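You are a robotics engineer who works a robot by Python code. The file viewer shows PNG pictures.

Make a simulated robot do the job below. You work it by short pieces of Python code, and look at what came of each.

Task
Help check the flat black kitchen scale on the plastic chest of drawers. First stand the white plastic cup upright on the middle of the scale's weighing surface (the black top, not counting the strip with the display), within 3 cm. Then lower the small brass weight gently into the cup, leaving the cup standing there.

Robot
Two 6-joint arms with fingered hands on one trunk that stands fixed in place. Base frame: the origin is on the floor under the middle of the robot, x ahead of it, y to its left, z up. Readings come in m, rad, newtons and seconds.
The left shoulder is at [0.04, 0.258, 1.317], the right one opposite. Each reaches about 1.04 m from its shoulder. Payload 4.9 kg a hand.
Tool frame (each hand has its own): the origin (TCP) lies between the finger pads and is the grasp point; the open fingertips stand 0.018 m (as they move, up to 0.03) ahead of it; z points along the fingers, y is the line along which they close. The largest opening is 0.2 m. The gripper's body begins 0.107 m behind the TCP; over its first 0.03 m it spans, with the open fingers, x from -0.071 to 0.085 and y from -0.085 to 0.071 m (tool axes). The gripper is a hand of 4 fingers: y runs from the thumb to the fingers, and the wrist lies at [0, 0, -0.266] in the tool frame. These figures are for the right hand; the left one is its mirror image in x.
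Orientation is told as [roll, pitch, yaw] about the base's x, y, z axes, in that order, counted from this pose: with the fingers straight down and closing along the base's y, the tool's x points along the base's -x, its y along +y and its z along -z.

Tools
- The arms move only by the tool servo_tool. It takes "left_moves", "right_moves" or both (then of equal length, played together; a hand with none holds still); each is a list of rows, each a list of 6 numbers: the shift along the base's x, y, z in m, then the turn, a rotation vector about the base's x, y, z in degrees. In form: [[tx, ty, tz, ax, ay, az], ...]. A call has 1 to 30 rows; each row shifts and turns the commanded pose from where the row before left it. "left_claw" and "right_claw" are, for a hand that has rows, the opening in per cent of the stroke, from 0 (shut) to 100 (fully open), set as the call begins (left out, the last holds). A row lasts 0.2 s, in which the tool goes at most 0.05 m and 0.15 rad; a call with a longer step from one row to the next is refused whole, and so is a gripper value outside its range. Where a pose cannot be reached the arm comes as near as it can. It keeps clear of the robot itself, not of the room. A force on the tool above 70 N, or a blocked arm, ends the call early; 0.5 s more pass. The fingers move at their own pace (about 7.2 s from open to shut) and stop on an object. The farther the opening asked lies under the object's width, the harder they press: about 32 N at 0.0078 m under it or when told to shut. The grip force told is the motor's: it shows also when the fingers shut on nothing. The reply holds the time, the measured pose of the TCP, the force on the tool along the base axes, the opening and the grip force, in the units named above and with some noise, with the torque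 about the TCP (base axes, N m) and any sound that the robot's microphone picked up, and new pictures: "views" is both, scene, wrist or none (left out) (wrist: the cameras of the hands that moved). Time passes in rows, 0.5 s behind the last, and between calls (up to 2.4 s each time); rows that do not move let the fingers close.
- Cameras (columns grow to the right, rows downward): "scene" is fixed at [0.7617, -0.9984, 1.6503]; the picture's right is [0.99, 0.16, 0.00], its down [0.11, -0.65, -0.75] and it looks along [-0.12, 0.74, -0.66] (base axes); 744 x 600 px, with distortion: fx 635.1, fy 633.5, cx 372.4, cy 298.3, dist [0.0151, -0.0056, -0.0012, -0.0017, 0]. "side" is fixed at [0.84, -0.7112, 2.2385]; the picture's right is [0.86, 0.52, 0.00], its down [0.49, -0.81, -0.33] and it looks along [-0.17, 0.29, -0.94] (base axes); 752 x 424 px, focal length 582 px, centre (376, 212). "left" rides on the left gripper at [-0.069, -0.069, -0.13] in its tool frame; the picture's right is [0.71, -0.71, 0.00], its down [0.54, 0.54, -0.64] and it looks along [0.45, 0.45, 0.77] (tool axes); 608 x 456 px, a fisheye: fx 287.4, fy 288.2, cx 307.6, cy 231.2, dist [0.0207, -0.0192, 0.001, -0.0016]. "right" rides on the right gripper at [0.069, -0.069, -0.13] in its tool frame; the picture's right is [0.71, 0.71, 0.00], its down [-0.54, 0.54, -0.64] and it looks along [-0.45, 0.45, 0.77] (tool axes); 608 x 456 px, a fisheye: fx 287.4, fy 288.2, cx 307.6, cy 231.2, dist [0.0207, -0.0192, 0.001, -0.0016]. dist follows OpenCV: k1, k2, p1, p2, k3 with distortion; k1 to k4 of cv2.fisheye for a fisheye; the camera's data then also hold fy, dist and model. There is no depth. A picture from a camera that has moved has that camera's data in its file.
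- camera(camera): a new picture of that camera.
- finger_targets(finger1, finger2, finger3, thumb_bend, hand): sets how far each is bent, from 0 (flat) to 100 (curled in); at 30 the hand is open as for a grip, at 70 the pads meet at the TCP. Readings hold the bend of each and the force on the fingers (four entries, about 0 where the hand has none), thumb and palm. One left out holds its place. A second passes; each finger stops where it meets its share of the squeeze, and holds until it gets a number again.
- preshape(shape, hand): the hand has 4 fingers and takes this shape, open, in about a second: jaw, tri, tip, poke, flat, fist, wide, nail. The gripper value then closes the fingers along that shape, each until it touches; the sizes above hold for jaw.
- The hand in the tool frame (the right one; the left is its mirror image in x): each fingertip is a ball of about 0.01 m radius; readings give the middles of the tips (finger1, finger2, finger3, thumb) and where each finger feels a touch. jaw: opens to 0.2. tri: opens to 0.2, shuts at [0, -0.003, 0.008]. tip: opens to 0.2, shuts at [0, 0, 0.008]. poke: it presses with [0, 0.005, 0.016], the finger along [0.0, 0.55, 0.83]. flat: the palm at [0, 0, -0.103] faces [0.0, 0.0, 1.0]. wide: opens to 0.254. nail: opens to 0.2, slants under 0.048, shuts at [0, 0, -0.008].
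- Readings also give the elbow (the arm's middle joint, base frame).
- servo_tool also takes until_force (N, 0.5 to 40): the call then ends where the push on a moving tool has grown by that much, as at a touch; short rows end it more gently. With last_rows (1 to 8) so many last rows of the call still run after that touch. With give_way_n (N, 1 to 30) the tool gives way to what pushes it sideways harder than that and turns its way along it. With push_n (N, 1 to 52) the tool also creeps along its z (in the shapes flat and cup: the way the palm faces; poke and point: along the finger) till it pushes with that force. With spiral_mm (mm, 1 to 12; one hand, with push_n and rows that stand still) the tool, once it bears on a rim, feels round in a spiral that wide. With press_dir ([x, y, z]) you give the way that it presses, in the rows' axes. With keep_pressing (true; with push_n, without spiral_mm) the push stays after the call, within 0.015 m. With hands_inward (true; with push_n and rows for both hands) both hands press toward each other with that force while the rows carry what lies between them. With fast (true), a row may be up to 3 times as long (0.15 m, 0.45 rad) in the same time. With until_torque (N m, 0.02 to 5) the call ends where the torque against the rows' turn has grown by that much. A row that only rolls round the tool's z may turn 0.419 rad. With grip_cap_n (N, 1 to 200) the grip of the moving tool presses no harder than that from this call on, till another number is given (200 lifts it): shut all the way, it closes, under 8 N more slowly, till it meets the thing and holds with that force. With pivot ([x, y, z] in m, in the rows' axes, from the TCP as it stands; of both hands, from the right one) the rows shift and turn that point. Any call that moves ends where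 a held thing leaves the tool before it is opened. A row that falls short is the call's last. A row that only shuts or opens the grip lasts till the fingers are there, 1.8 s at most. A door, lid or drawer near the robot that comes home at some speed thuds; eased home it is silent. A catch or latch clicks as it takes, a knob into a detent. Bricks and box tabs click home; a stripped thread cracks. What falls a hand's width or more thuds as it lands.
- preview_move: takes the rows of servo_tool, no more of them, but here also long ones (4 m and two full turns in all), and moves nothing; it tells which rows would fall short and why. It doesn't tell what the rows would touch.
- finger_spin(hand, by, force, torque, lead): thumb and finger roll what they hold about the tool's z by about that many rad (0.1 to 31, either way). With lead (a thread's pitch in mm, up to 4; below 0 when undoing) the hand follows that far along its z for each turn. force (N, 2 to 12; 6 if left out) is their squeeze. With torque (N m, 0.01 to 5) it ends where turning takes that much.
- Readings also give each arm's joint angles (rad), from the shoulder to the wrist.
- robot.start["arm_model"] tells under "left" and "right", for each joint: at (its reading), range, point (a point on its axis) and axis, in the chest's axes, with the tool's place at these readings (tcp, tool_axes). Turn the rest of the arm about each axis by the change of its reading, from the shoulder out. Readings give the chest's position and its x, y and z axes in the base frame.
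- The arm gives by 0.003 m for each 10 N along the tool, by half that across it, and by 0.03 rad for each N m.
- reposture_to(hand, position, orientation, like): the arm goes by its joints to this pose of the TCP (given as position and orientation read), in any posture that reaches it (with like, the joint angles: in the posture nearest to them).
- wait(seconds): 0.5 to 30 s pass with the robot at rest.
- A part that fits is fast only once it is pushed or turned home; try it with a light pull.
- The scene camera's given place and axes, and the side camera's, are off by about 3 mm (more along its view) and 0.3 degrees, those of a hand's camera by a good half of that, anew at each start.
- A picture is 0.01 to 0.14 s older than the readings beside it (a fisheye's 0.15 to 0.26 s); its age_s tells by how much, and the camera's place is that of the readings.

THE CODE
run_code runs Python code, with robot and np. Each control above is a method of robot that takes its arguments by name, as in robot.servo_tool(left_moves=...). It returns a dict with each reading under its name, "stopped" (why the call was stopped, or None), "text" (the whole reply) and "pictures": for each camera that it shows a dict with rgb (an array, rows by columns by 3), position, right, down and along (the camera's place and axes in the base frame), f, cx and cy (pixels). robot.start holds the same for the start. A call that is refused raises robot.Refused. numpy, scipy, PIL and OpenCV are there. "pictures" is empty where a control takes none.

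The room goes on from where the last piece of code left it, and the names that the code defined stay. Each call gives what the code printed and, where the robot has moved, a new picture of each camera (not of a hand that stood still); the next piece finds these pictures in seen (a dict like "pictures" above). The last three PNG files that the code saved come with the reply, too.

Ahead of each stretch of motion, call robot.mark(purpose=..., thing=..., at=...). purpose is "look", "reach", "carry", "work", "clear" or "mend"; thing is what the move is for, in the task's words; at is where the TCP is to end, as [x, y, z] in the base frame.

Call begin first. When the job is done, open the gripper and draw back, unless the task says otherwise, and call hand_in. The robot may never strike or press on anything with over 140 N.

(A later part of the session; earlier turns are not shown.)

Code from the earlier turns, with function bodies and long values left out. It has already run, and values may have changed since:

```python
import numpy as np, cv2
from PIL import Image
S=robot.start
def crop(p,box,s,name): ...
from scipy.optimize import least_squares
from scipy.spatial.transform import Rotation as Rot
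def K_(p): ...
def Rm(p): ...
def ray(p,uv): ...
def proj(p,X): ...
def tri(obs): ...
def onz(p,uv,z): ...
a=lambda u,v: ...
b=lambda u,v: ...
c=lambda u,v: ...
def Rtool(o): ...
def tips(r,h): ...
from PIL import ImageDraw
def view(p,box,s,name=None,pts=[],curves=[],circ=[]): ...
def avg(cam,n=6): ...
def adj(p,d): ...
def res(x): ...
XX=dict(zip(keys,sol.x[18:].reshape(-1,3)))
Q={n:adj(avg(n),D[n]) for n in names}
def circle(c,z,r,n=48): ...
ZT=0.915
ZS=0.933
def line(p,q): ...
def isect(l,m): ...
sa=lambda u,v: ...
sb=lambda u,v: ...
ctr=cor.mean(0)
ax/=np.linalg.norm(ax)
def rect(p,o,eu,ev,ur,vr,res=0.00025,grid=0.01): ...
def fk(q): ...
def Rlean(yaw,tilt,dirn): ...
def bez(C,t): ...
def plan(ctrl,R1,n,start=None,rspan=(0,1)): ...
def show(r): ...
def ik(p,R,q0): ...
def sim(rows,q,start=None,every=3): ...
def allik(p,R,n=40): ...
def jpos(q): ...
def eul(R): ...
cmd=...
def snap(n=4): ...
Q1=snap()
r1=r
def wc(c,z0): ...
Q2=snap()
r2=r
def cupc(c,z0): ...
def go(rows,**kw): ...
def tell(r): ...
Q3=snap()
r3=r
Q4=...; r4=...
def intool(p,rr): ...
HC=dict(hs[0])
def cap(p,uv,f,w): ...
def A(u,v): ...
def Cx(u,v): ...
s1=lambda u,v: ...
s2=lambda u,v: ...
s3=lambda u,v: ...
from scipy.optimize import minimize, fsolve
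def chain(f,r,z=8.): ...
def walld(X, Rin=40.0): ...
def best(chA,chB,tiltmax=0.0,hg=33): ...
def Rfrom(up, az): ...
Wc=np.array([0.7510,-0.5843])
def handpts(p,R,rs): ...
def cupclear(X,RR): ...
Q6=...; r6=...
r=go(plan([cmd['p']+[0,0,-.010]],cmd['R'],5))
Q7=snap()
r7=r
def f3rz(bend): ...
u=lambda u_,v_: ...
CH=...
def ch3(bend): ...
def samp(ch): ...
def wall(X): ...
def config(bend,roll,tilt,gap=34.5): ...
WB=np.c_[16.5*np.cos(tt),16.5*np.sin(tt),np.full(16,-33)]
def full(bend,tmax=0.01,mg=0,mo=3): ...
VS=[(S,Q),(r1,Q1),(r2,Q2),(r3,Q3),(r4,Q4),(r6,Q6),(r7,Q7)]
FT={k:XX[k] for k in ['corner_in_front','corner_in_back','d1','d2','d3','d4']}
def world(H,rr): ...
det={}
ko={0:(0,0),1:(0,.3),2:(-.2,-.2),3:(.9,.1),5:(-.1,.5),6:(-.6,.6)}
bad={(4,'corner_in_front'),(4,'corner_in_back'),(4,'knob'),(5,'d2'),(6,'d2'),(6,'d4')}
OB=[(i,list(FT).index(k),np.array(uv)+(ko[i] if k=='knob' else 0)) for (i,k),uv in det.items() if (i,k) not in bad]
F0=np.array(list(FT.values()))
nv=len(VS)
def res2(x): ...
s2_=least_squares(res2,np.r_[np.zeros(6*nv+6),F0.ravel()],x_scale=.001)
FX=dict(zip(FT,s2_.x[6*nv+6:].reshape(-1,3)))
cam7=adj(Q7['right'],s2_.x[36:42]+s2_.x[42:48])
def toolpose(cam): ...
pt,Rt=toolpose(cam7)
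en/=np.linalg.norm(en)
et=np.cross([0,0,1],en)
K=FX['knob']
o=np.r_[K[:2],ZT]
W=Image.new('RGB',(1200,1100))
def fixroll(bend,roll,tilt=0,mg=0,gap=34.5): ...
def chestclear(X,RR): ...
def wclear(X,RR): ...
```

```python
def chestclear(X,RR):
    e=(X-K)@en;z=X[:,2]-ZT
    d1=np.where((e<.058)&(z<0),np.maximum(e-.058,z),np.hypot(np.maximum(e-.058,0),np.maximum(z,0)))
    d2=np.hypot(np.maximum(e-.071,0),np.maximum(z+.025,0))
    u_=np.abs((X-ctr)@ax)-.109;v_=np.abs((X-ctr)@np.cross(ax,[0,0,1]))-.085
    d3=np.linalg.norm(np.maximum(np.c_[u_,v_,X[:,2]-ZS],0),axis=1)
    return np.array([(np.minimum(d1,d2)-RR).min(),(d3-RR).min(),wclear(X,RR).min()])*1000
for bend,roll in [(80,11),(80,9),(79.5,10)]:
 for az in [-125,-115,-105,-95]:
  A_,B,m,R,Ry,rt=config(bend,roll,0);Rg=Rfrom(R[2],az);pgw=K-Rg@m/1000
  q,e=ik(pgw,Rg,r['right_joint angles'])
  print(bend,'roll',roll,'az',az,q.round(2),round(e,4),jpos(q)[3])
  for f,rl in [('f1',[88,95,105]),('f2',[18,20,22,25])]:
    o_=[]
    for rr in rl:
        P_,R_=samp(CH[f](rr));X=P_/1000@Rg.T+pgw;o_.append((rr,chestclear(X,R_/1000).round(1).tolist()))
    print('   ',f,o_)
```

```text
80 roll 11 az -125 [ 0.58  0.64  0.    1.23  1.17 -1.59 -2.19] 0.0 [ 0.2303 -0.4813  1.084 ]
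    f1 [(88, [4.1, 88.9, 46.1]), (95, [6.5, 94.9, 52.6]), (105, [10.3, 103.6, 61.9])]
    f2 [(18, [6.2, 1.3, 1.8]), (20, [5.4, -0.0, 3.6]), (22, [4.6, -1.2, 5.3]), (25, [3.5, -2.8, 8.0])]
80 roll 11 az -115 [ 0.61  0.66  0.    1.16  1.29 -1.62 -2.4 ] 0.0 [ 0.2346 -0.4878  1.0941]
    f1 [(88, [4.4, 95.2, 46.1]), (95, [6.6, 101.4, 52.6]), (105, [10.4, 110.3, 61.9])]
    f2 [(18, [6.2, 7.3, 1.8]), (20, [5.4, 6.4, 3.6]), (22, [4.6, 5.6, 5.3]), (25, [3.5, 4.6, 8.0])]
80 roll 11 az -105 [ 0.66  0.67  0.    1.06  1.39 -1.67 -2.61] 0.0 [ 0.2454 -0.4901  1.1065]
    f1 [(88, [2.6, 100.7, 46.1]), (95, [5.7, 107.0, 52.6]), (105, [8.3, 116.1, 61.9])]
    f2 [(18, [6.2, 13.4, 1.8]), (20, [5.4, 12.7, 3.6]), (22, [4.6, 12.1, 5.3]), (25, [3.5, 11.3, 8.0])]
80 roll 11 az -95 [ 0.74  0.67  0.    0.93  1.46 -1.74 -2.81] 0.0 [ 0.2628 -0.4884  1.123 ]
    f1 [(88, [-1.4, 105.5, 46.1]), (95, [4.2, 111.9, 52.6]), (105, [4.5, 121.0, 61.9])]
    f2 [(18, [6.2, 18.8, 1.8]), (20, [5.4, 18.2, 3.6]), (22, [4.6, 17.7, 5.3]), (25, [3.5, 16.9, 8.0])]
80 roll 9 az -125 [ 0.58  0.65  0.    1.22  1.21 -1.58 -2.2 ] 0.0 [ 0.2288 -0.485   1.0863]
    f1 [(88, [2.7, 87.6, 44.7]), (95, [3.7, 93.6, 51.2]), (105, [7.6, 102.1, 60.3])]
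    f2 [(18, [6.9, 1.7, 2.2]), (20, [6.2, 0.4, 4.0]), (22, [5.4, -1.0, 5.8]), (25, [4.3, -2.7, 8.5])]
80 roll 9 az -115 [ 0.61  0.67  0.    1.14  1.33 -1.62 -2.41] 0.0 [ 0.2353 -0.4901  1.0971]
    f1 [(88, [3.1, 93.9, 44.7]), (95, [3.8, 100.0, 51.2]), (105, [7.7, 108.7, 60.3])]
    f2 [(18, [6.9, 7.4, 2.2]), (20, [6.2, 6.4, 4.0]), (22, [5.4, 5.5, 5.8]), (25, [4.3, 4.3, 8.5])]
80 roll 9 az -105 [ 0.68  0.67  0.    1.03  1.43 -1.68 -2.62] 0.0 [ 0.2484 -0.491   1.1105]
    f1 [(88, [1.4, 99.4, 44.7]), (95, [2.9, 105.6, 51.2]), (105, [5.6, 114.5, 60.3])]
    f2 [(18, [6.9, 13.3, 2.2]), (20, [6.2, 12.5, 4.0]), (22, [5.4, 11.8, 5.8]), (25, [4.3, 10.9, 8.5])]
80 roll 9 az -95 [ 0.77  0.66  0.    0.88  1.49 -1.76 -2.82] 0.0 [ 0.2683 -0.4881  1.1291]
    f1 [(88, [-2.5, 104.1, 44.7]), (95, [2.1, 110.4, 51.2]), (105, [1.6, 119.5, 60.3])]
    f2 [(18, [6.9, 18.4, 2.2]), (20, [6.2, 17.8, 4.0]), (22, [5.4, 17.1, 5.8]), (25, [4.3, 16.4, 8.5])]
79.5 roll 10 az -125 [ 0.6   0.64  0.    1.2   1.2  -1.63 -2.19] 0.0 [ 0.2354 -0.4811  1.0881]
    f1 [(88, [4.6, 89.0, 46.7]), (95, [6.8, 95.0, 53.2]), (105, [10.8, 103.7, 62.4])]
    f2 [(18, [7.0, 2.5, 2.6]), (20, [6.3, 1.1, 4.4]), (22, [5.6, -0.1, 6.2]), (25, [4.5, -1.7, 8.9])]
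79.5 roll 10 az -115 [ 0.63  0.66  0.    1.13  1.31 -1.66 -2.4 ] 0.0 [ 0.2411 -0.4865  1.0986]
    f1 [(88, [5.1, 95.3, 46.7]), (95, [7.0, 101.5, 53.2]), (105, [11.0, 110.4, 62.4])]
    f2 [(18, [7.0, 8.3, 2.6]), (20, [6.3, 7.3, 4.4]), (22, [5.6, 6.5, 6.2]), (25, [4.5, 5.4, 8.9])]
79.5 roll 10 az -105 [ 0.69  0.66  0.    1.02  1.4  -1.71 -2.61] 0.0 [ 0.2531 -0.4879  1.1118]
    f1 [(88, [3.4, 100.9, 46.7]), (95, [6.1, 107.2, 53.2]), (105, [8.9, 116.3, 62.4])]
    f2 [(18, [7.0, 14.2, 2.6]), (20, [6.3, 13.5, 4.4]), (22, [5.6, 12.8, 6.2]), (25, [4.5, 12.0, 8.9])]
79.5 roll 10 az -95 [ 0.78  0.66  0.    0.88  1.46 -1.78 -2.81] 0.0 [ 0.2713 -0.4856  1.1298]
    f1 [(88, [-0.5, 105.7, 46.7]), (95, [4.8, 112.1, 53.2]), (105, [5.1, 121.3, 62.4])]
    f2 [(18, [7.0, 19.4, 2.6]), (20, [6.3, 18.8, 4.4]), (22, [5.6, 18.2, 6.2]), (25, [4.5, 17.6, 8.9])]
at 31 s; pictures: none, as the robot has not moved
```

```python
A_,B,m,R,Ry,rt=config(80,11,0);Rg=Rfrom(R[2],-115);pgw=K-Rg@m/1000
dax=Rg@(B[-1]-A_[-1]);dax/=np.linalg.norm(dax)
p_=pgw+dax*.004+[0,0,.004]
rows=plan([p_+[0,0,.025],p_],Rg,10,rspan=(0,.7))
t=robot.preview_move(right_moves=rows)['text'];print(pgw,dax,t)
if t.startswith('every'):
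    robot.mark(purpose='reach',thing='small brass weight',at=[float(x) for x in pgw])
    r=robot.finger_targets(finger1=33,finger2=65,finger3=80,thumb_bend=58,hand='right');tell(r)
    r=go(rows)
    Q8=snap();r8=r
    view(Q8['right'],(220,110,420,330),5,'a.png',curves=wc(K,ZT-.001),pts=list(tips(r,'right')))
    view(Q8['scene'],(330,420,480,570),6,'b.png',curves=wc(K,ZT-.001),circ=[(X,.01) for X in tips(r,'right')])
```

```text
[ 0.7425 -0.5723  0.9452] [-0.9971  0.0761  0.    ] every row is in reach
right fingertips at the last pose, as now bent (base frame): [[0.707, -0.647, 0.911], [0.708, -0.548, 0.925], [0.738, -0.573, 0.949], [0.777, -0.594, 0.959]]
clock: 32.3
right_position: [0.7435, -0.5695, 0.9833]
right_orientation: [-0.26, -0.327, 0.786]
right_ft_force: [0.0, -0.3, -0.3]
right_mean force: [0.38, 0.04, 0.47]
right_torque: [0.0, -0.01, -0.02]
right_gripper_width: 0.0957
right_gripper_force: 0.0
right_shape: fingers
right_bend: [33.0, 63.0, 80.0, 57.0]
right_finger forces: [0.0, 0.0, 0.0, 0.1, 0.0, 0.0]
right_fingertips: [[0.1013, 0.0004, 0.0075], [0.0001, 0.0274, 0.0088], [0.0097, -0.0005, -0.0098], [-0.001, -0.0427, 0.0077]]
right_joint angles: [0.74, 0.6, 0.0, 1.14, 1.203, -1.876, -1.946]
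right_elbow: [0.2714, -0.4693, 1.1134]
clock: 34.5
right_position: [0.7388, -0.5727, 0.9497]
right_orientation: [-0.416, -0.36, 1.127]
right_ft_force: [0.0, 0.9, -0.3]
right_torque: [0.02, -0.01, -0.01]
right_gripper_width: 0.0957
right_gripper_force: 0.1
right_shape: fingers
right_bend: [33.0, 65.0, 80.0, 57.0]
right_finger forces: [0.0, 0.0, 0.1, 0.1, 0.1, 0.0]
right_fingertips: [[0.1013, 0.0004, 0.0075], [0.0001, 0.0227, 0.008], [0.0097, -0.0005, -0.0098], [-0.001, -0.0427, 0.0077]]
right_joint angles: [0.599, 0.672, 0.0, 1.18, 1.299, -1.63, -2.374]
right_elbow: [0.2326, -0.4914, 1.0935]
right joints allow a turn about the tool's z of: [5.236, -0.524]
cmd [ 0.7385 -0.572   0.9492]
at 35 s; pictures: scene, right, side, a.png, b.png
```

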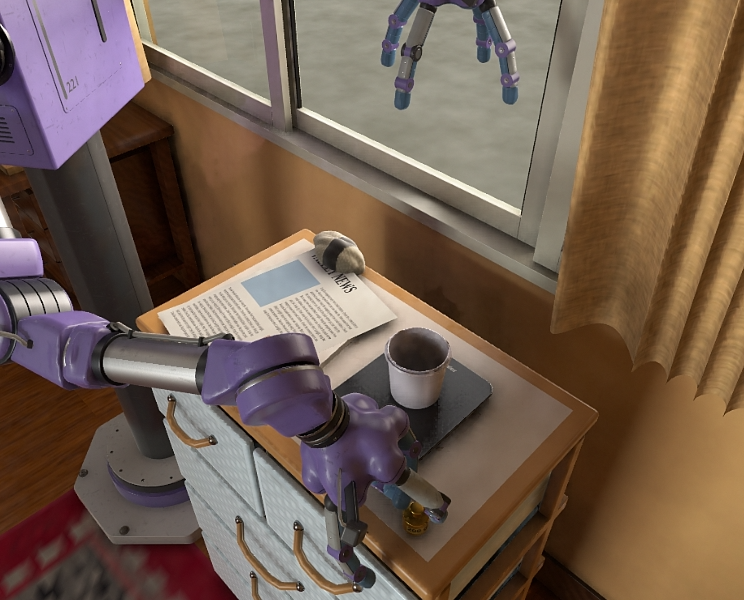

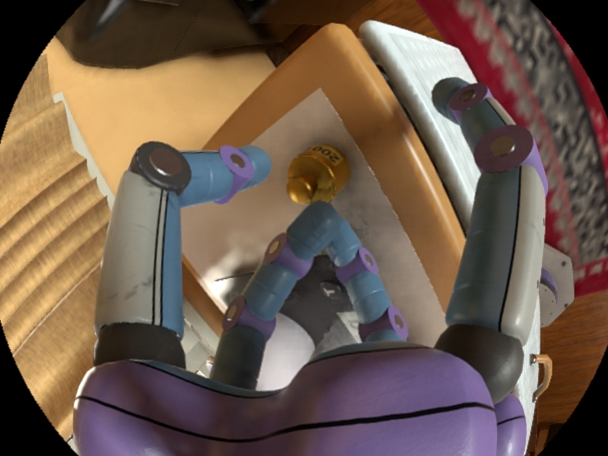

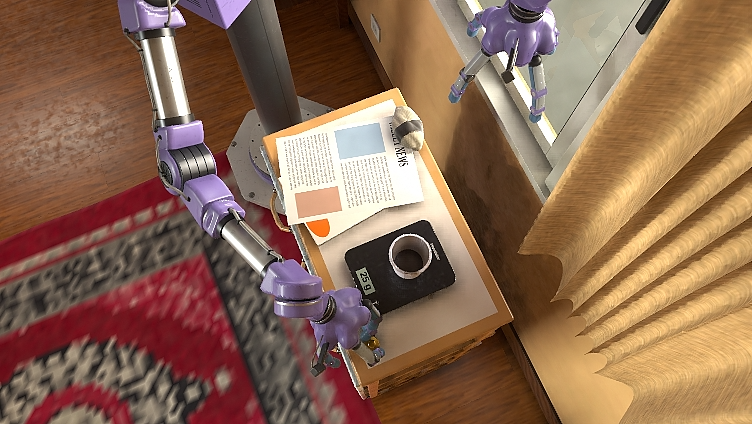

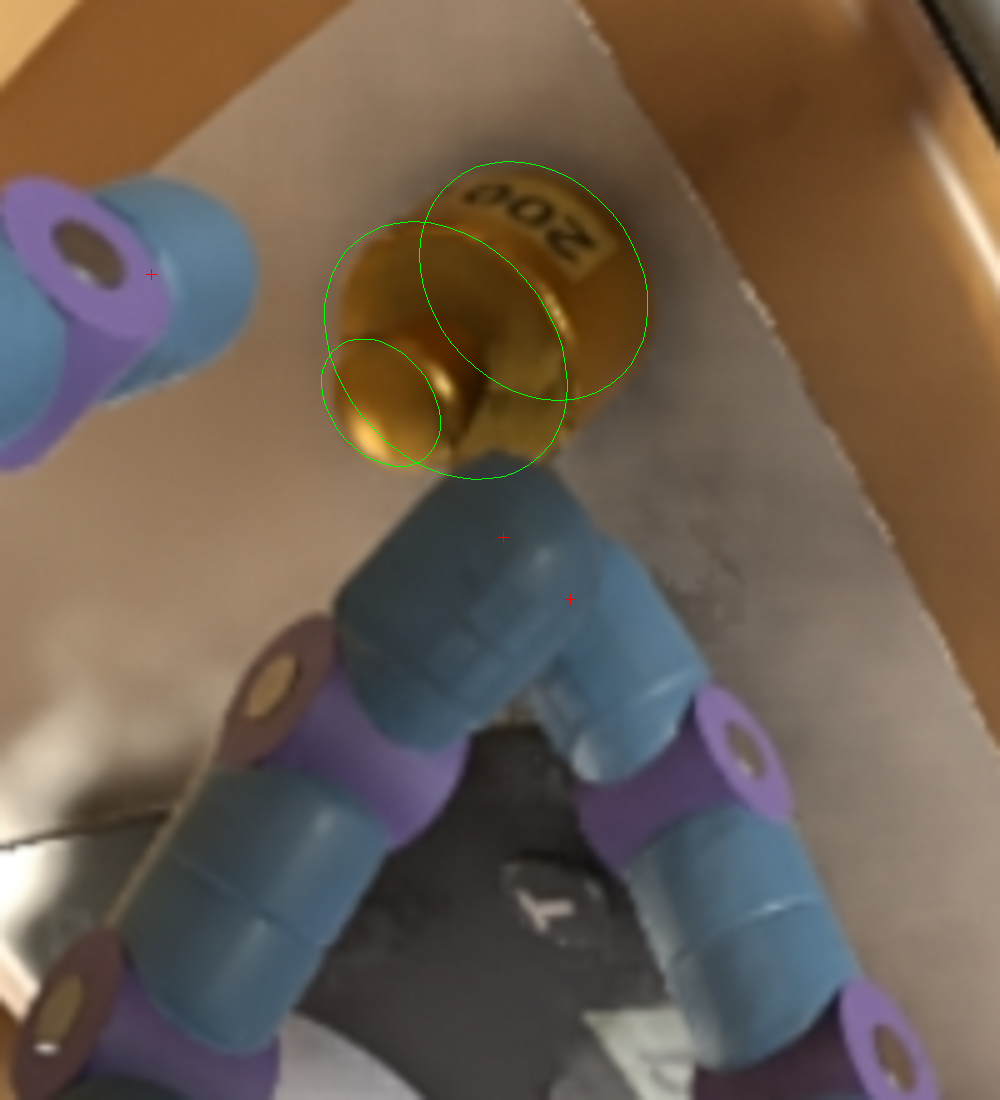

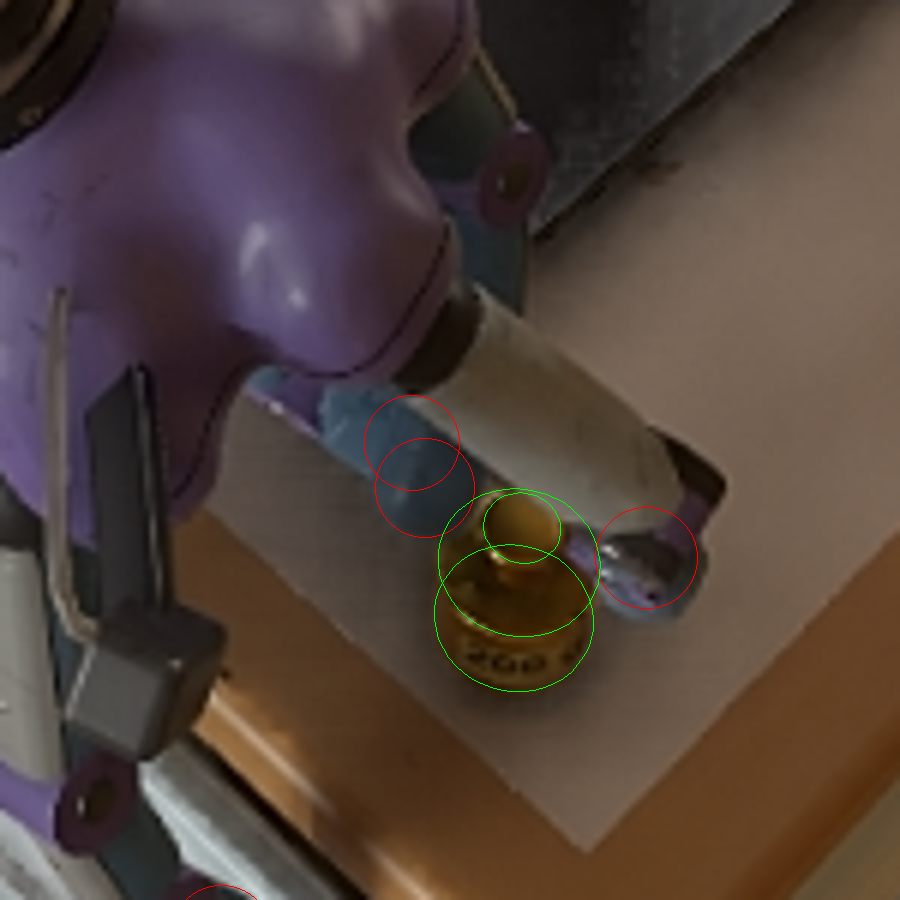

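```python
H8=world(HC,r8);H8['rgb']=Q8['right']['rgb']
kp=np.array([220+395/5-.5,110+402/5-.5])
K8=onz(H8,kp,K[2]);print(K8,K)
Rt=Rtool(r8['right_orientation']);kt=Rt.T@(K8-r8['right_position']);print('knob in tool',kt*1000)
t3=np.array([10.0,-.3,-9.6]);gap=35.5
rt=np.sqrt(gap**2-(t3[0]+.7)**2-(8-t3[2])**2)+.3;tth=np.array([-.7,-rt,8]);mm=(t3+tth)/2
print('thumb r',rt,'mid',mm,'axis world',Rt@(t3-tth)/gap)
dlt=Rt@(kt-mm/1000);print('move',dlt)
def wc(c,z0): return [circle(c,z0+.0005,.0165),circle(c,z0+.0215,.0165),circle(c,z0+.034,.008)]
def ball(H,X,rad=.01):
    dv=X-H['position'];dv/=np.linalg.norm(dv);e1=np.cross(dv,[0,0,1]);e1/=np.linalg.norm(e1);e2=np.cross(dv,e1);t=np.linspace(0,6.284,40)
    return X+rad*(np.outer(np.cos(t),e1)+np.outer(np.sin(t),e2))
view(H8,(230,80,370,250),7,'a.png',curves=wc(K8,ZT)+[ball(H8,X) for X in tips(r8,'right')],pts=[FX['corner_in_front']])
view(H8,(275,135,360,220),12,'b.png')
```

```text
[ 0.7492 -0.5875  0.9489] [ 0.7506 -0.5844  0.9489]
knob in tool [  8.5967 -15.3956   4.2164]
thumb r 29.213664589601922 mid [  4.65   -14.7568  -0.8   ] axis world [-0.9937  0.1116  0.0102]
move [ 0.0014 -0.0031 -0.0054]
at 35 s; pictures: a.png, b.png
```

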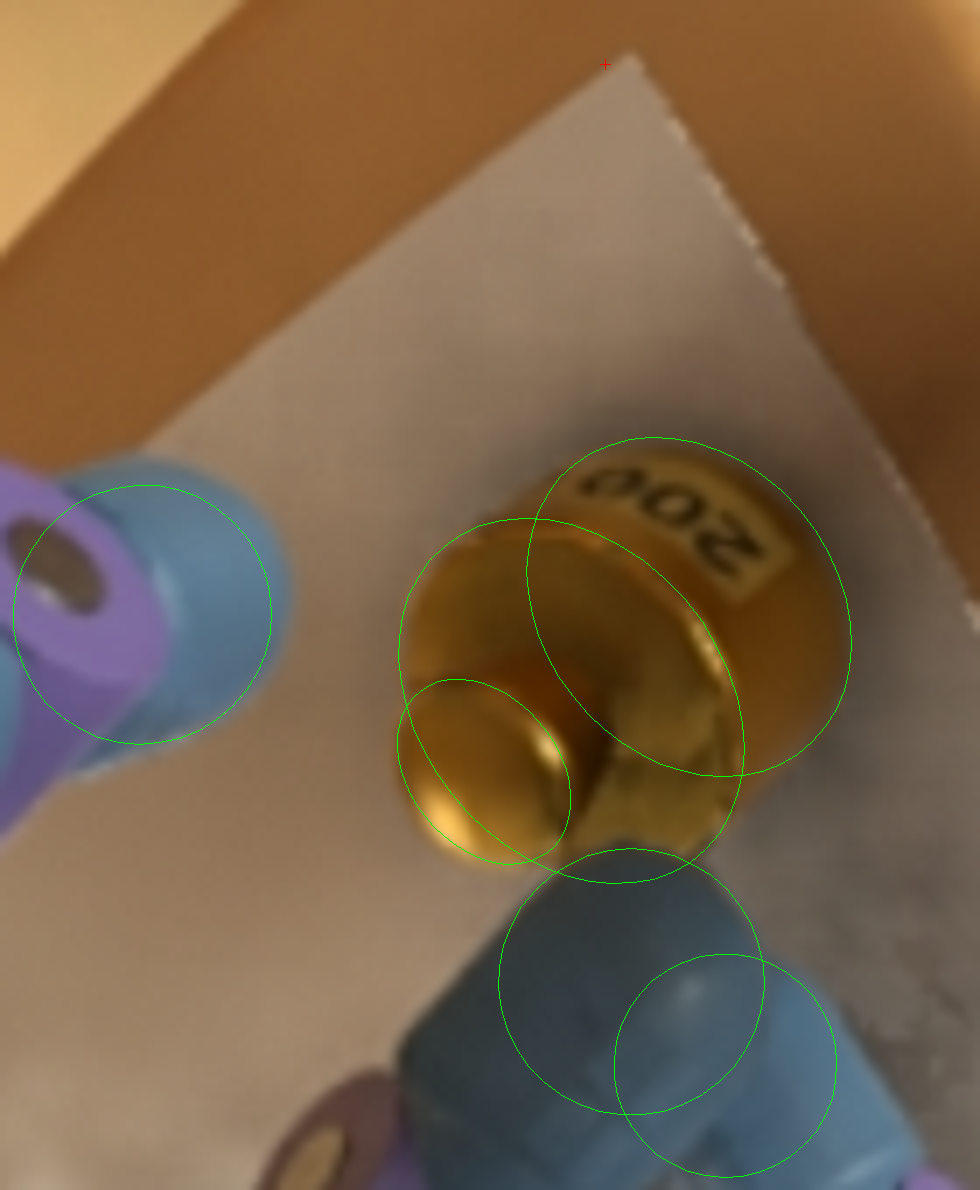

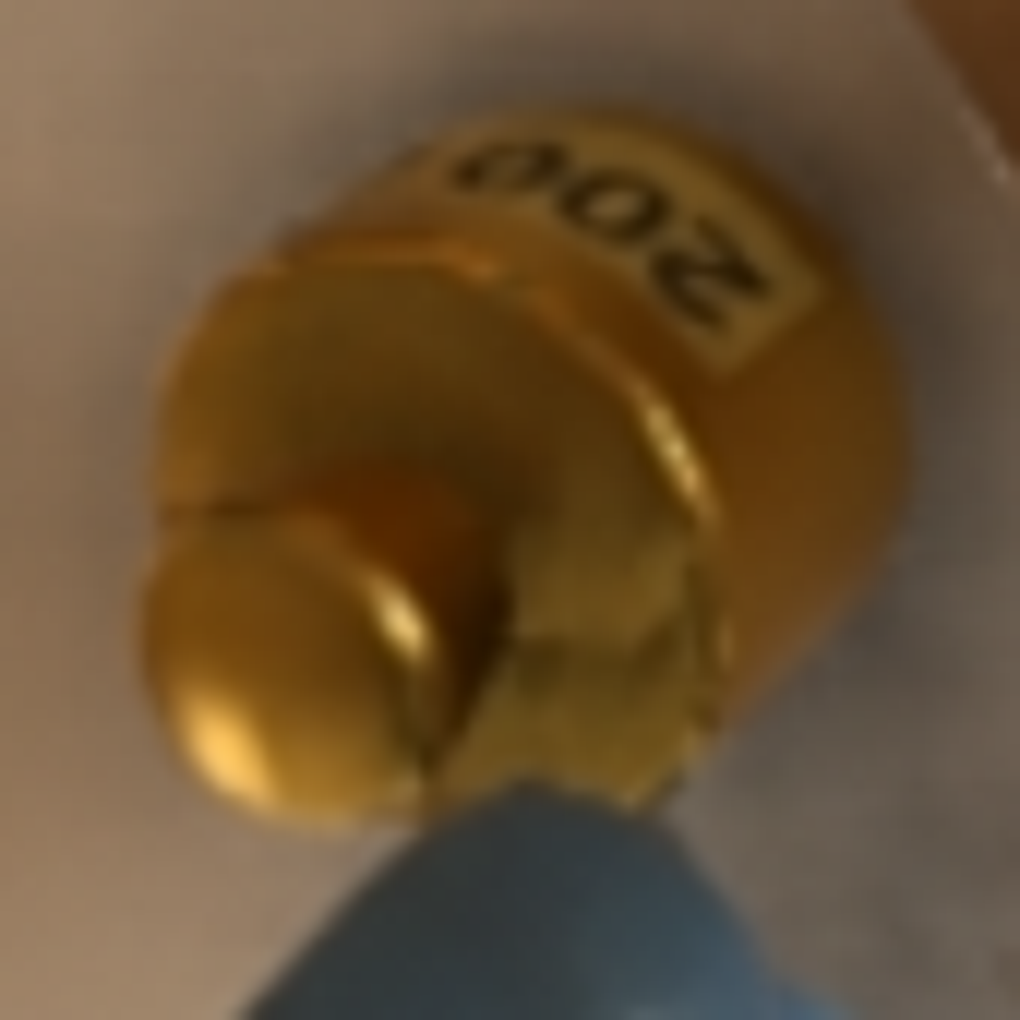

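```python
VS.append((r8,Q8));FT['T']=XX['T'].copy()
W=Image.new('RGB',(4*320,3*320));org={}
items=[(7,'corner_in_front'),(7,'T'),(7,'d4'),(7,'d1'),(6,'T'),(5,'T'),(0,'T'),(7,'corner_in_back'),(7,'knob'),(6,'knob'),(5,'knob'),(3,'knob')]
for n,(i,k) in enumerate(items):
    p=VS[i][1]['right'];uv=proj(p,FT[k])[0];x0,y0=(uv.round()-20).astype(int);org[i,k]=(x0,y0)
    W.paste(view(p,(x0,y0,x0+40,y0+40),8),(n%4*320,n//4*320))
W.save('a.png')
view(Q8['side'],(320,290,400,380),12,'b.png',curves=wc(K,ZT),circ=[(X,.01) for X in tips(r8,'right')])
```

```text
at 35 s; pictures: a.png, b.png
```

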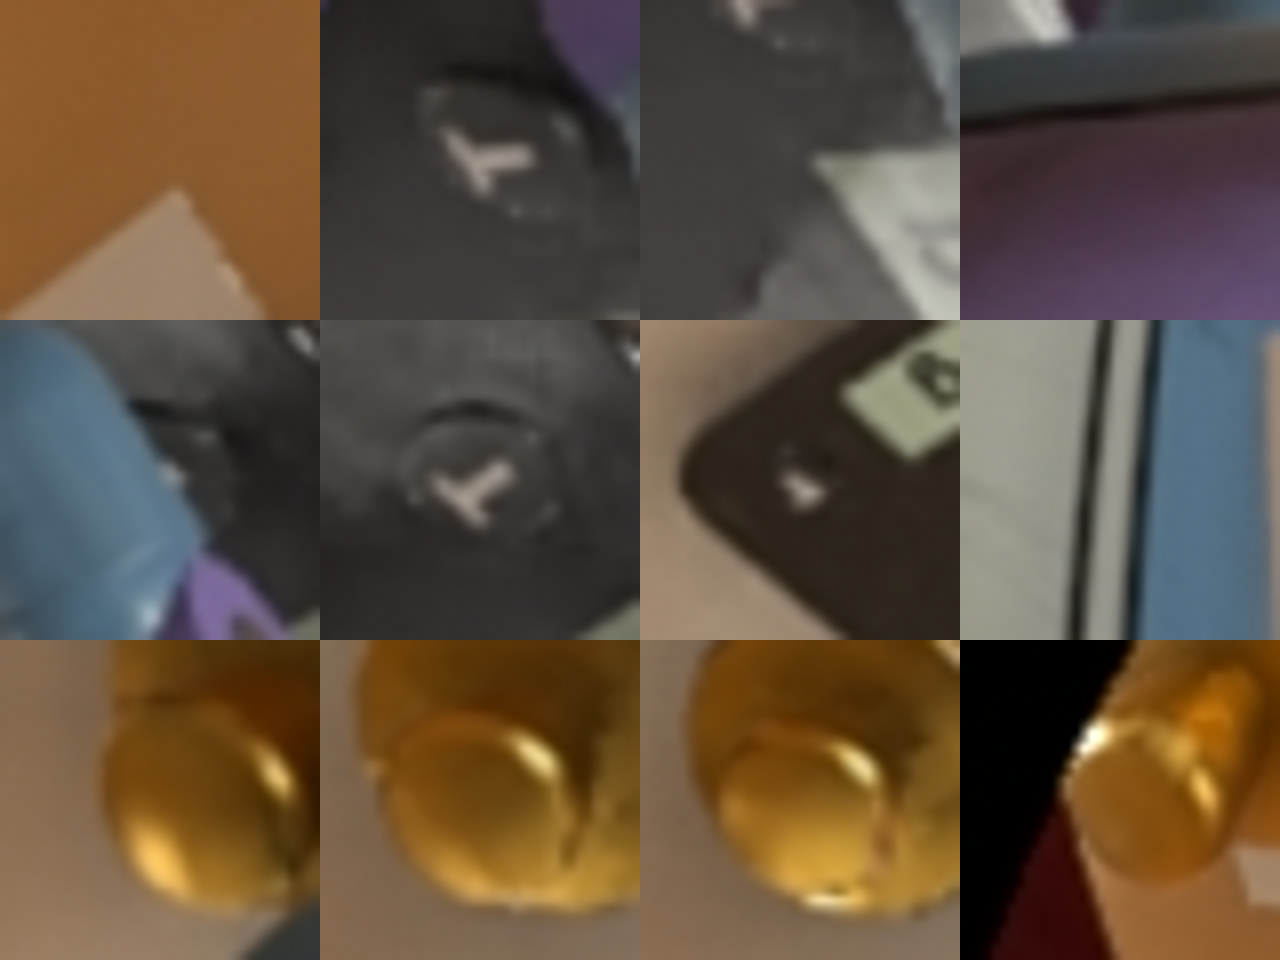

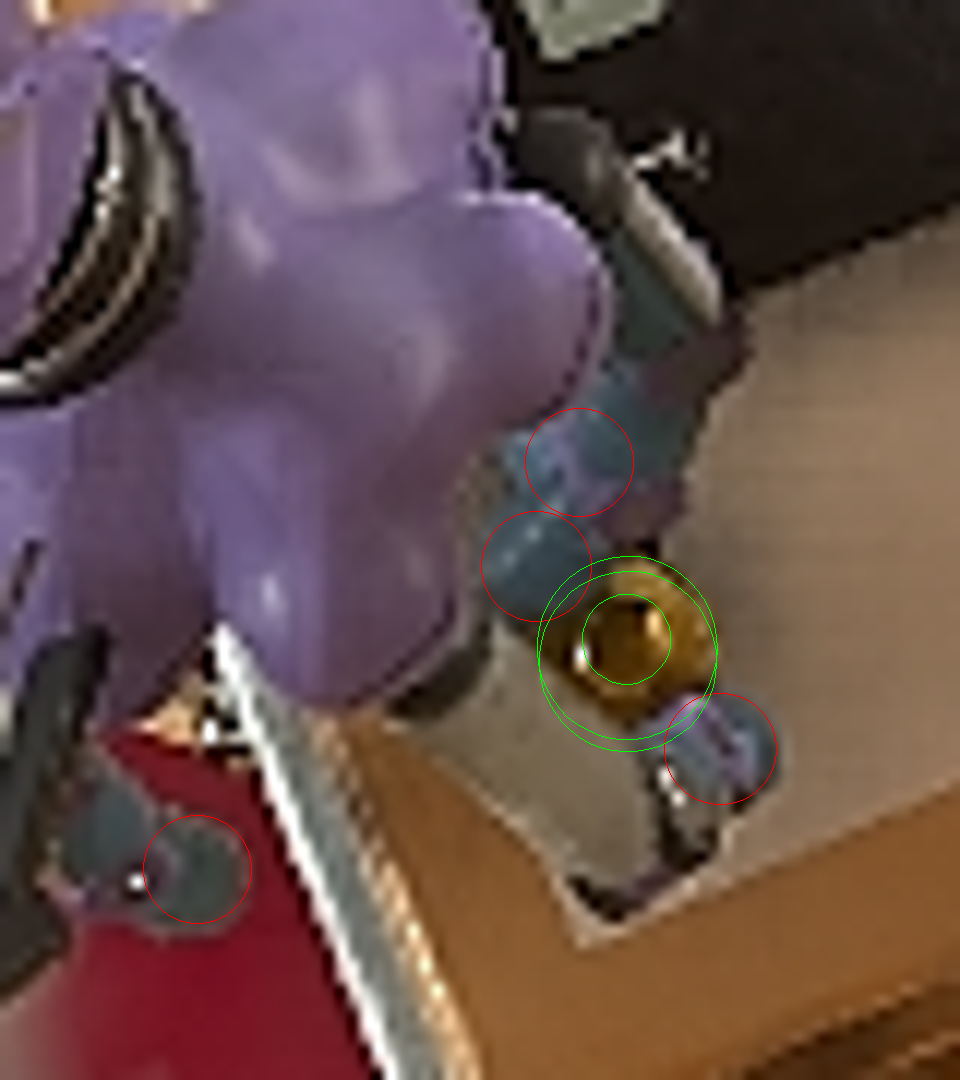

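```python
kk=list(FT);pix=lambda i,k,u_,v_:(i,kk.index(k),np.array(org[i,k])+np.array([u_%320,v_%320])/8-.5)
OB2=OB+[pix(7,'corner_in_front',178,188),pix(7,'T',468,163),pix(7,'d4',810,156),pix(5,'T',462,502),pix(0,'T',802,493),(7,kk.index('knob'),kp)]
F0=np.array([FT[k] for k in kk]);nv=len(VS)
def tp(rr,d): return {'right_position':np.array(rr['right_position'])+d[:3],'right_orientation':eul(Rot.from_rotvec(d[3:]).as_matrix()@Rtool(rr['right_orientation']))}
TP=np.vstack([r1['right_fingertips'],r2['right_fingertips']])
def res3(x):
    Dv=x[:6*nv].reshape(nv,6);Dc=x[6*nv:6*nv+6];X=x[6*nv+6:].reshape(-1,3);H=adj(HC,Dc)
    cams=[world(H,tp(rr,Dv[i])) for i,(rr,q) in enumerate(VS)]
    sg=np.full((len(kk),3),.0015);sg[-1,:2]=.01
    return np.concatenate([(Dv/([.0008]*3+[.002]*3)).ravel(),Dc/([.001]*3+[.003]*3),((X-F0)/sg).ravel(),((proj(H,TP)-proj(HC,TP))/2).ravel()]+[(proj(cams[i],X[j])[0]-uv)/(.4 if kk[j]!='knob' else .6) for i,j,uv in OB2])
s3_=least_squares(res3,np.r_[np.zeros(6*nv+6),F0.ravel()],x_scale=.001)
DD=s3_.x[:6*nv+6].reshape(-1,6);FX=dict(zip(kk,s3_.x[6*nv+6:].reshape(-1,3)));print(s3_.cost,DD,FX)
HC2=adj(HC,DD[-1]);tr=tp(r8,DD[7]);Rt=Rtool(tr['right_orientation'])
kt=Rt.T@(FX['knob']-tr['right_position']);dlt=Rt@(kt-mm/1000);print(kt*1000,dlt)
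print(proj(HC2,TP)-proj(HC,TP))
```

```text
19.27953635252691 [[-0.0001  0.0006 -0.      0.001   0.0004  0.0002]
 [-0.0006 -0.0001 -0.0003  0.0002  0.0009 -0.0007]
 [-0.0007 -0.0003 -0.0006  0.0003  0.0005 -0.0006]
 [-0.0004  0.0006 -0.0002  0.0005 -0.0003 -0.001 ]
 [ 0.0011  0.0002  0.0008 -0.0005 -0.0004  0.0011]
 [ 0.     -0.0004 -0.0013 -0.0009 -0.0008  0.0007]
 [-0.     -0.0001  0.0006  0.0006 -0.0002 -0.0002]
 [ 0.0003  0.0002  0.0017 -0.     -0.0003  0.0016]
 [-0.0001  0.0001 -0.0008 -0.0007 -0.0006  0.0016]] {'corner_in_front': array([ 0.7706, -0.6331,  0.9147]), 'corner_in_back': array([ 0.9572, -0.373 ,  0.9147]), 'd1': array([ 0.6469, -0.4447,  0.9329]), 'd2': array([ 0.633 , -0.4644,  0.9327]), 'd3': array([ 0.6822, -0.4992,  0.9327]), 'd4': array([ 0.6961, -0.4796,  0.9326]), 'knob': array([ 0.7505, -0.5857,  0.9487]), 'T': array([ 0.7112, -0.5018,  0.9364])}
[  7.5736 -14.5656   6.5396] [ 0.0024 -0.0015 -0.0074]
[[-0.589   0.9813]
 [-0.5204  0.0479]
 [ 0.1074 -0.2493]
 [ 0.9123  0.4159]
 [-0.4213  0.723 ]
 [-0.4214  0.0551]
 [ 0.1004 -0.1646]
 [ 0.6205  0.3674]]
at 35 s; pictures: none, as the robot has not moved
```

```python
r=go(plan([cmd['p']+[.0020,-.0018,-.0072]],cmd['R'],3),grip_cap_n=8)
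print(max(r['right_finger forces']))
if max(r['right_finger forces'])<1.5:
    r=robot.finger_targets(thumb_bend=65,hand='right');tell(r)
Q9=snap();r9=r
def hview(q,rr,box=(230,100,400,290),s=6,name='a.png',curves=[]):
    H=world(HC2,rr);H['rgb']=q['right']['rgb']
    return view(H,box,s,name,curves=curves+[ball(H,X) for X in tips(rr,'right')])
hview(Q9,r)
view(Q9['side'],(320,290,400,380),10,'b.png',curves=wc(K,ZT),circ=[(X,.01) for X in tips(r,'right')])
```

```text
clock: 35.5
right_position: [0.7397, -0.5752, 0.9417]
right_orientation: [-0.417, -0.361, 1.138]
right_ft_force: [0.6, -0.4, 0.0]
right_torque: [0.02, -0.03, -0.03]
right_gripper_width: 0.0957
right_gripper_force: 0.2
right_shape: fingers
right_bend: [33.0, 65.0, 80.0, 57.0]
right_finger forces: [0.0, 0.3, 0.1, 0.1, 0.0, 0.0]
right_fingertips: [[0.1013, 0.0004, 0.0075], [0.0001, 0.0227, 0.008], [0.0097, -0.0005, -0.0098], [-0.001, -0.0427, 0.0077]]
right_joint angles: [0.6, 0.668, 0.0, 1.157, 1.295, -1.613, -2.405]
right_elbow: [0.2307, -0.489, 1.0933]
right joints allow a turn about the tool's z of: [5.411, -0.524]
cmd [ 0.7405 -0.5738  0.942 ]
0.3
clock: 36.8
right_position: [0.7399, -0.5752, 0.9419]
right_orientation: [-0.417, -0.361, 1.138]
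right_ft_force: [0.8, -0.1, 0.6]
right_mean force: [-0.01, -0.13, 0.11]
right_torque: [0.02, -0.05, -0.01]
right_gripper_width: 0.0918
right_gripper_force: 1.1
right_shape: fingers
right_bend: [33.0, 65.0, 80.0, 63.0]
right_finger forces: [0.1, 0.0, 0.0, 0.0, 1.3, 0.1]
right_fingertips: [[0.1013, 0.0004, 0.0075], [0.0001, 0.0227, 0.008], [0.0097, -0.0005, -0.0098], [0.0, -0.031, 0.01]]
right_touch: [-, -, -, [0.0026, -0.0251, 0.0162]]
right_joint angles: [0.6, 0.668, 0.0, 1.157, 1.293, -1.613, -2.405]
right_elbow: [0.2321, -0.4913, 1.0938]
at 37 s; pictures: scene, right, side, a.png, b.png
```

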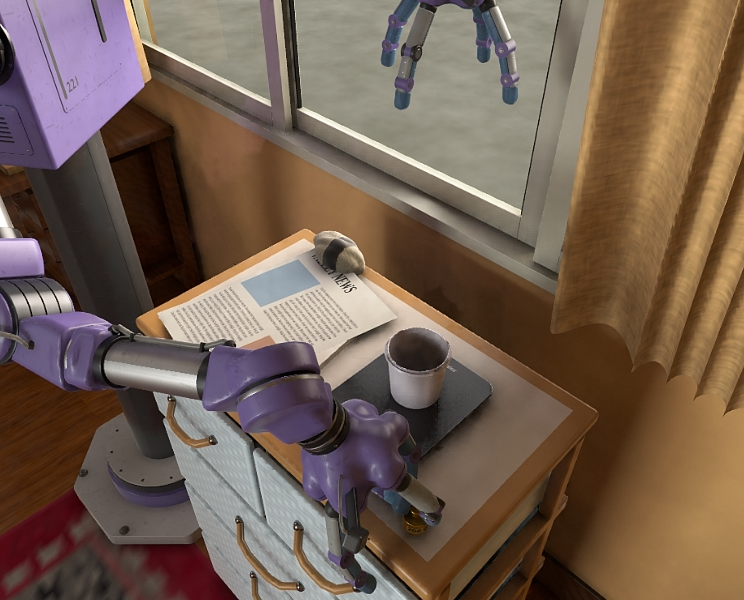

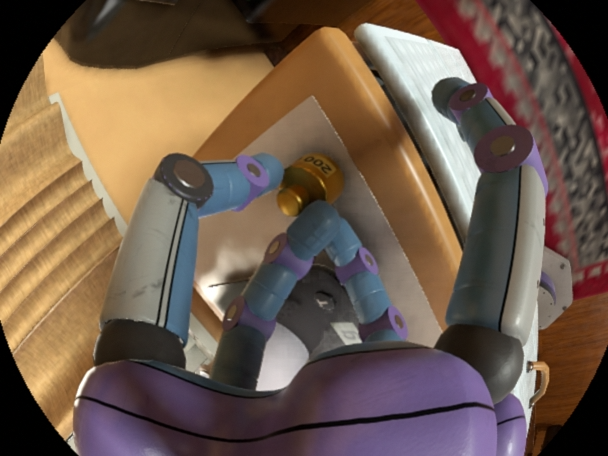

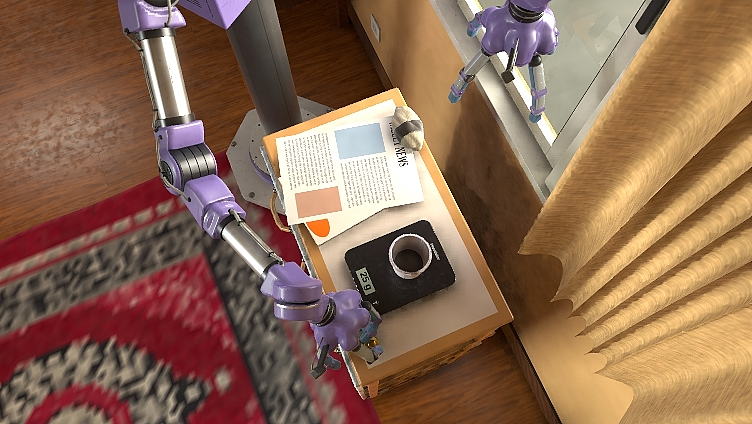

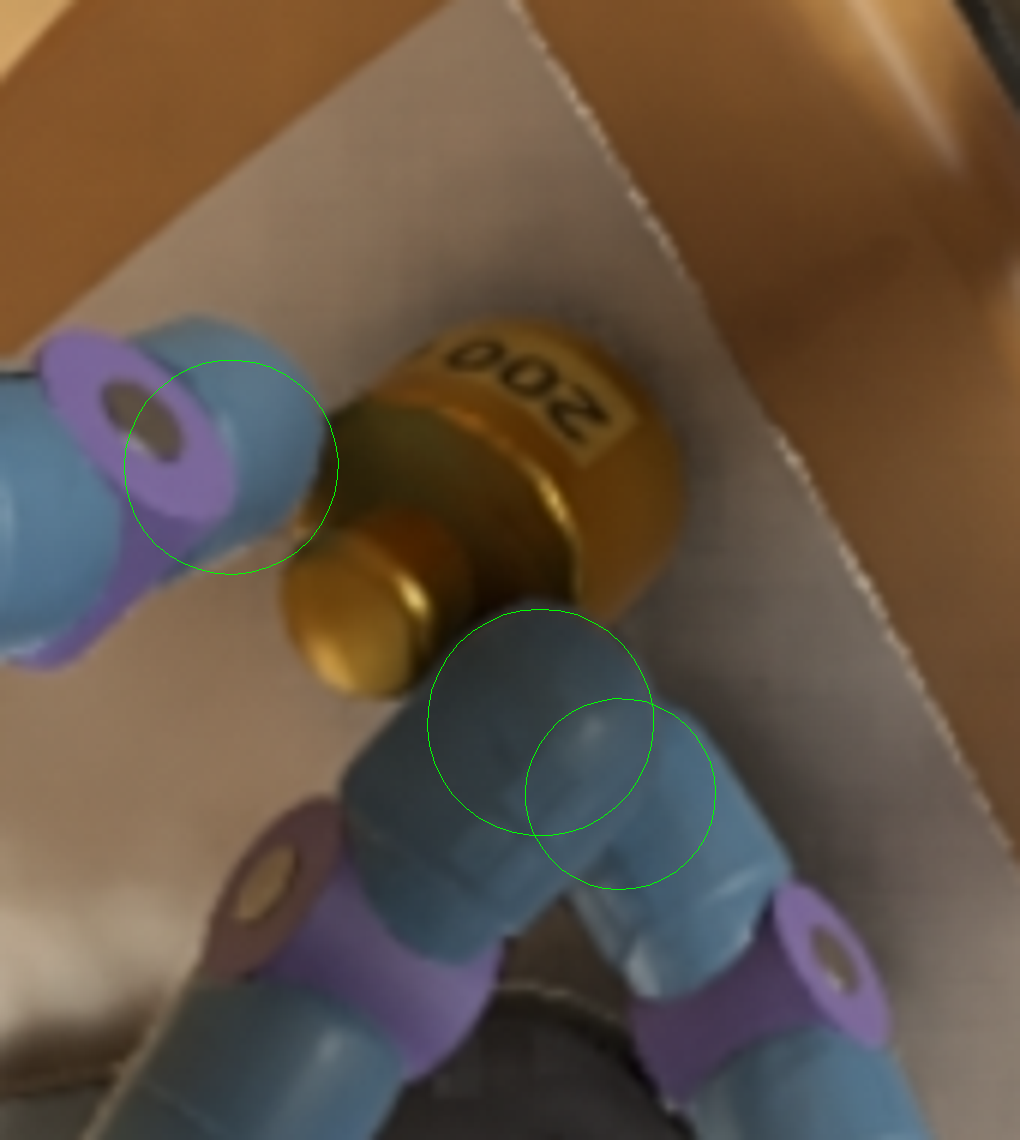

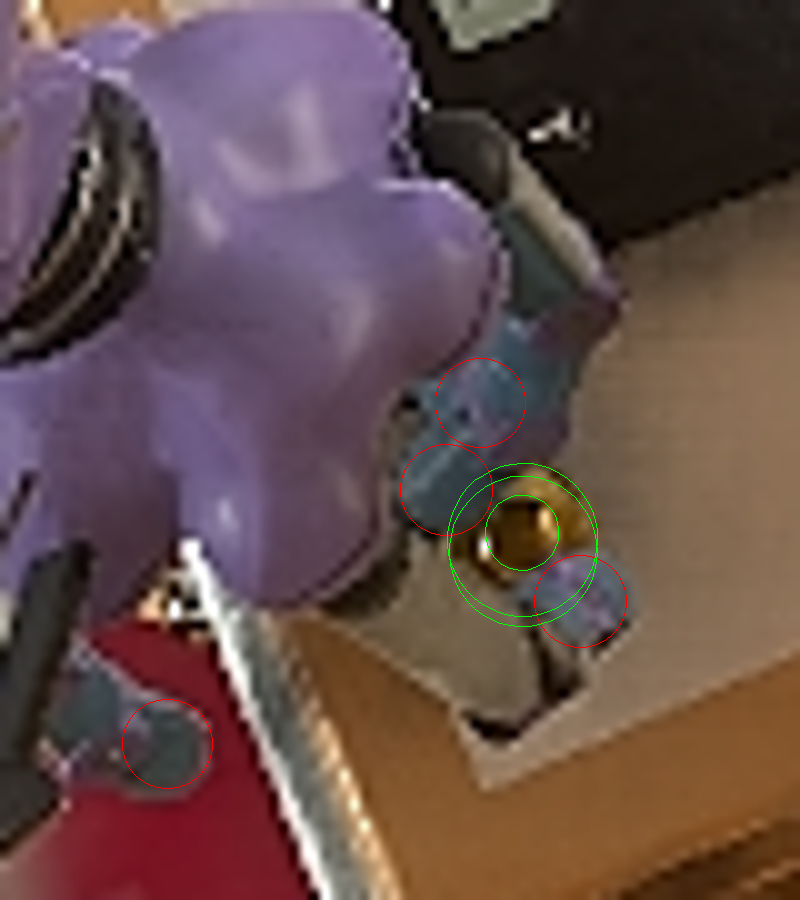

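```python
r=go([[0,.0022,.0015,0,0,0]]+[[0]*6]*3)
def pinch(r):
    Rt=Rtool(r['right_orientation']);T_=np.array(r['right_fingertips']);axs=T_[2]-T_[3];print('gap',np.linalg.norm(axs),'axis',Rt@axs/np.linalg.norm(axs))
    tc=r.get('right_touch')
    if tc is not None:
        for i in (2,3):
            try:
                n=np.array(tc[i],float)-T_[i];print(i,'normal',Rt@n/np.linalg.norm(n),np.linalg.norm(n))
            except Exception as ex: print(i,'no touch')
    print(tips(r,'right'))
pinch(r)
Q9=snap();r9=r;hview(Q9,r)
view(Q9['side'],(320,290,400,380),10,'b.png',curves=wc(K,ZT),circ=[(X,.01) for X in tips(r,'right')])
```

```text
clock: 37.8
right_position: [0.7403, -0.572, 0.9444]
right_orientation: [-0.42, -0.36, 1.136]
right_ft_force: [0.7, 0.3, 1.4]
right_mean force: [0.74, -0.26, 1.57]
right_torque: [-0.05, -0.01, 0.05]
right_gripper_width: 0.09
right_gripper_force: 6.7
right_shape: fingers
right_bend: [33.0, 65.0, 81.0, 65.0]
right_finger forces: [0.1, 0.0, 5.8, 0.0, 7.2, 0.1]
right_fingertips: [[0.1013, 0.0004, 0.0075], [0.0001, 0.0227, 0.008], [0.0122, 0.0026, -0.0116], [0.0003, -0.022, 0.0085]]
right_touch: [-, -, [0.0046, -0.0046, -0.0072], [0.0038, -0.0182, 0.005]]
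right_joint angles: [0.599, 0.668, 0.0, 1.166, 1.295, -1.616, -2.398]
right_elbow: [0.2314, -0.4893, 1.0922]
right joints allow a turn about the tool's z of: [5.411, -0.524]
cmd [ 0.7405 -0.5716  0.9435]
gap 0.03392314843878734 axis [-0.9944  0.0045  0.106 ]
2 normal [0.9463 0.2881 0.1466] 0.011356055653262713
3 normal [-0.972  -0.2298  0.0493] 0.006240192304729077
[[ 0.7038 -0.6569  0.9022]
 [ 0.7269 -0.5594  0.9289]
 [ 0.7276 -0.5824  0.949 ]
 [ 0.7614 -0.5826  0.9454]]
at 38 s; pictures: scene, side, a.png, b.png
```

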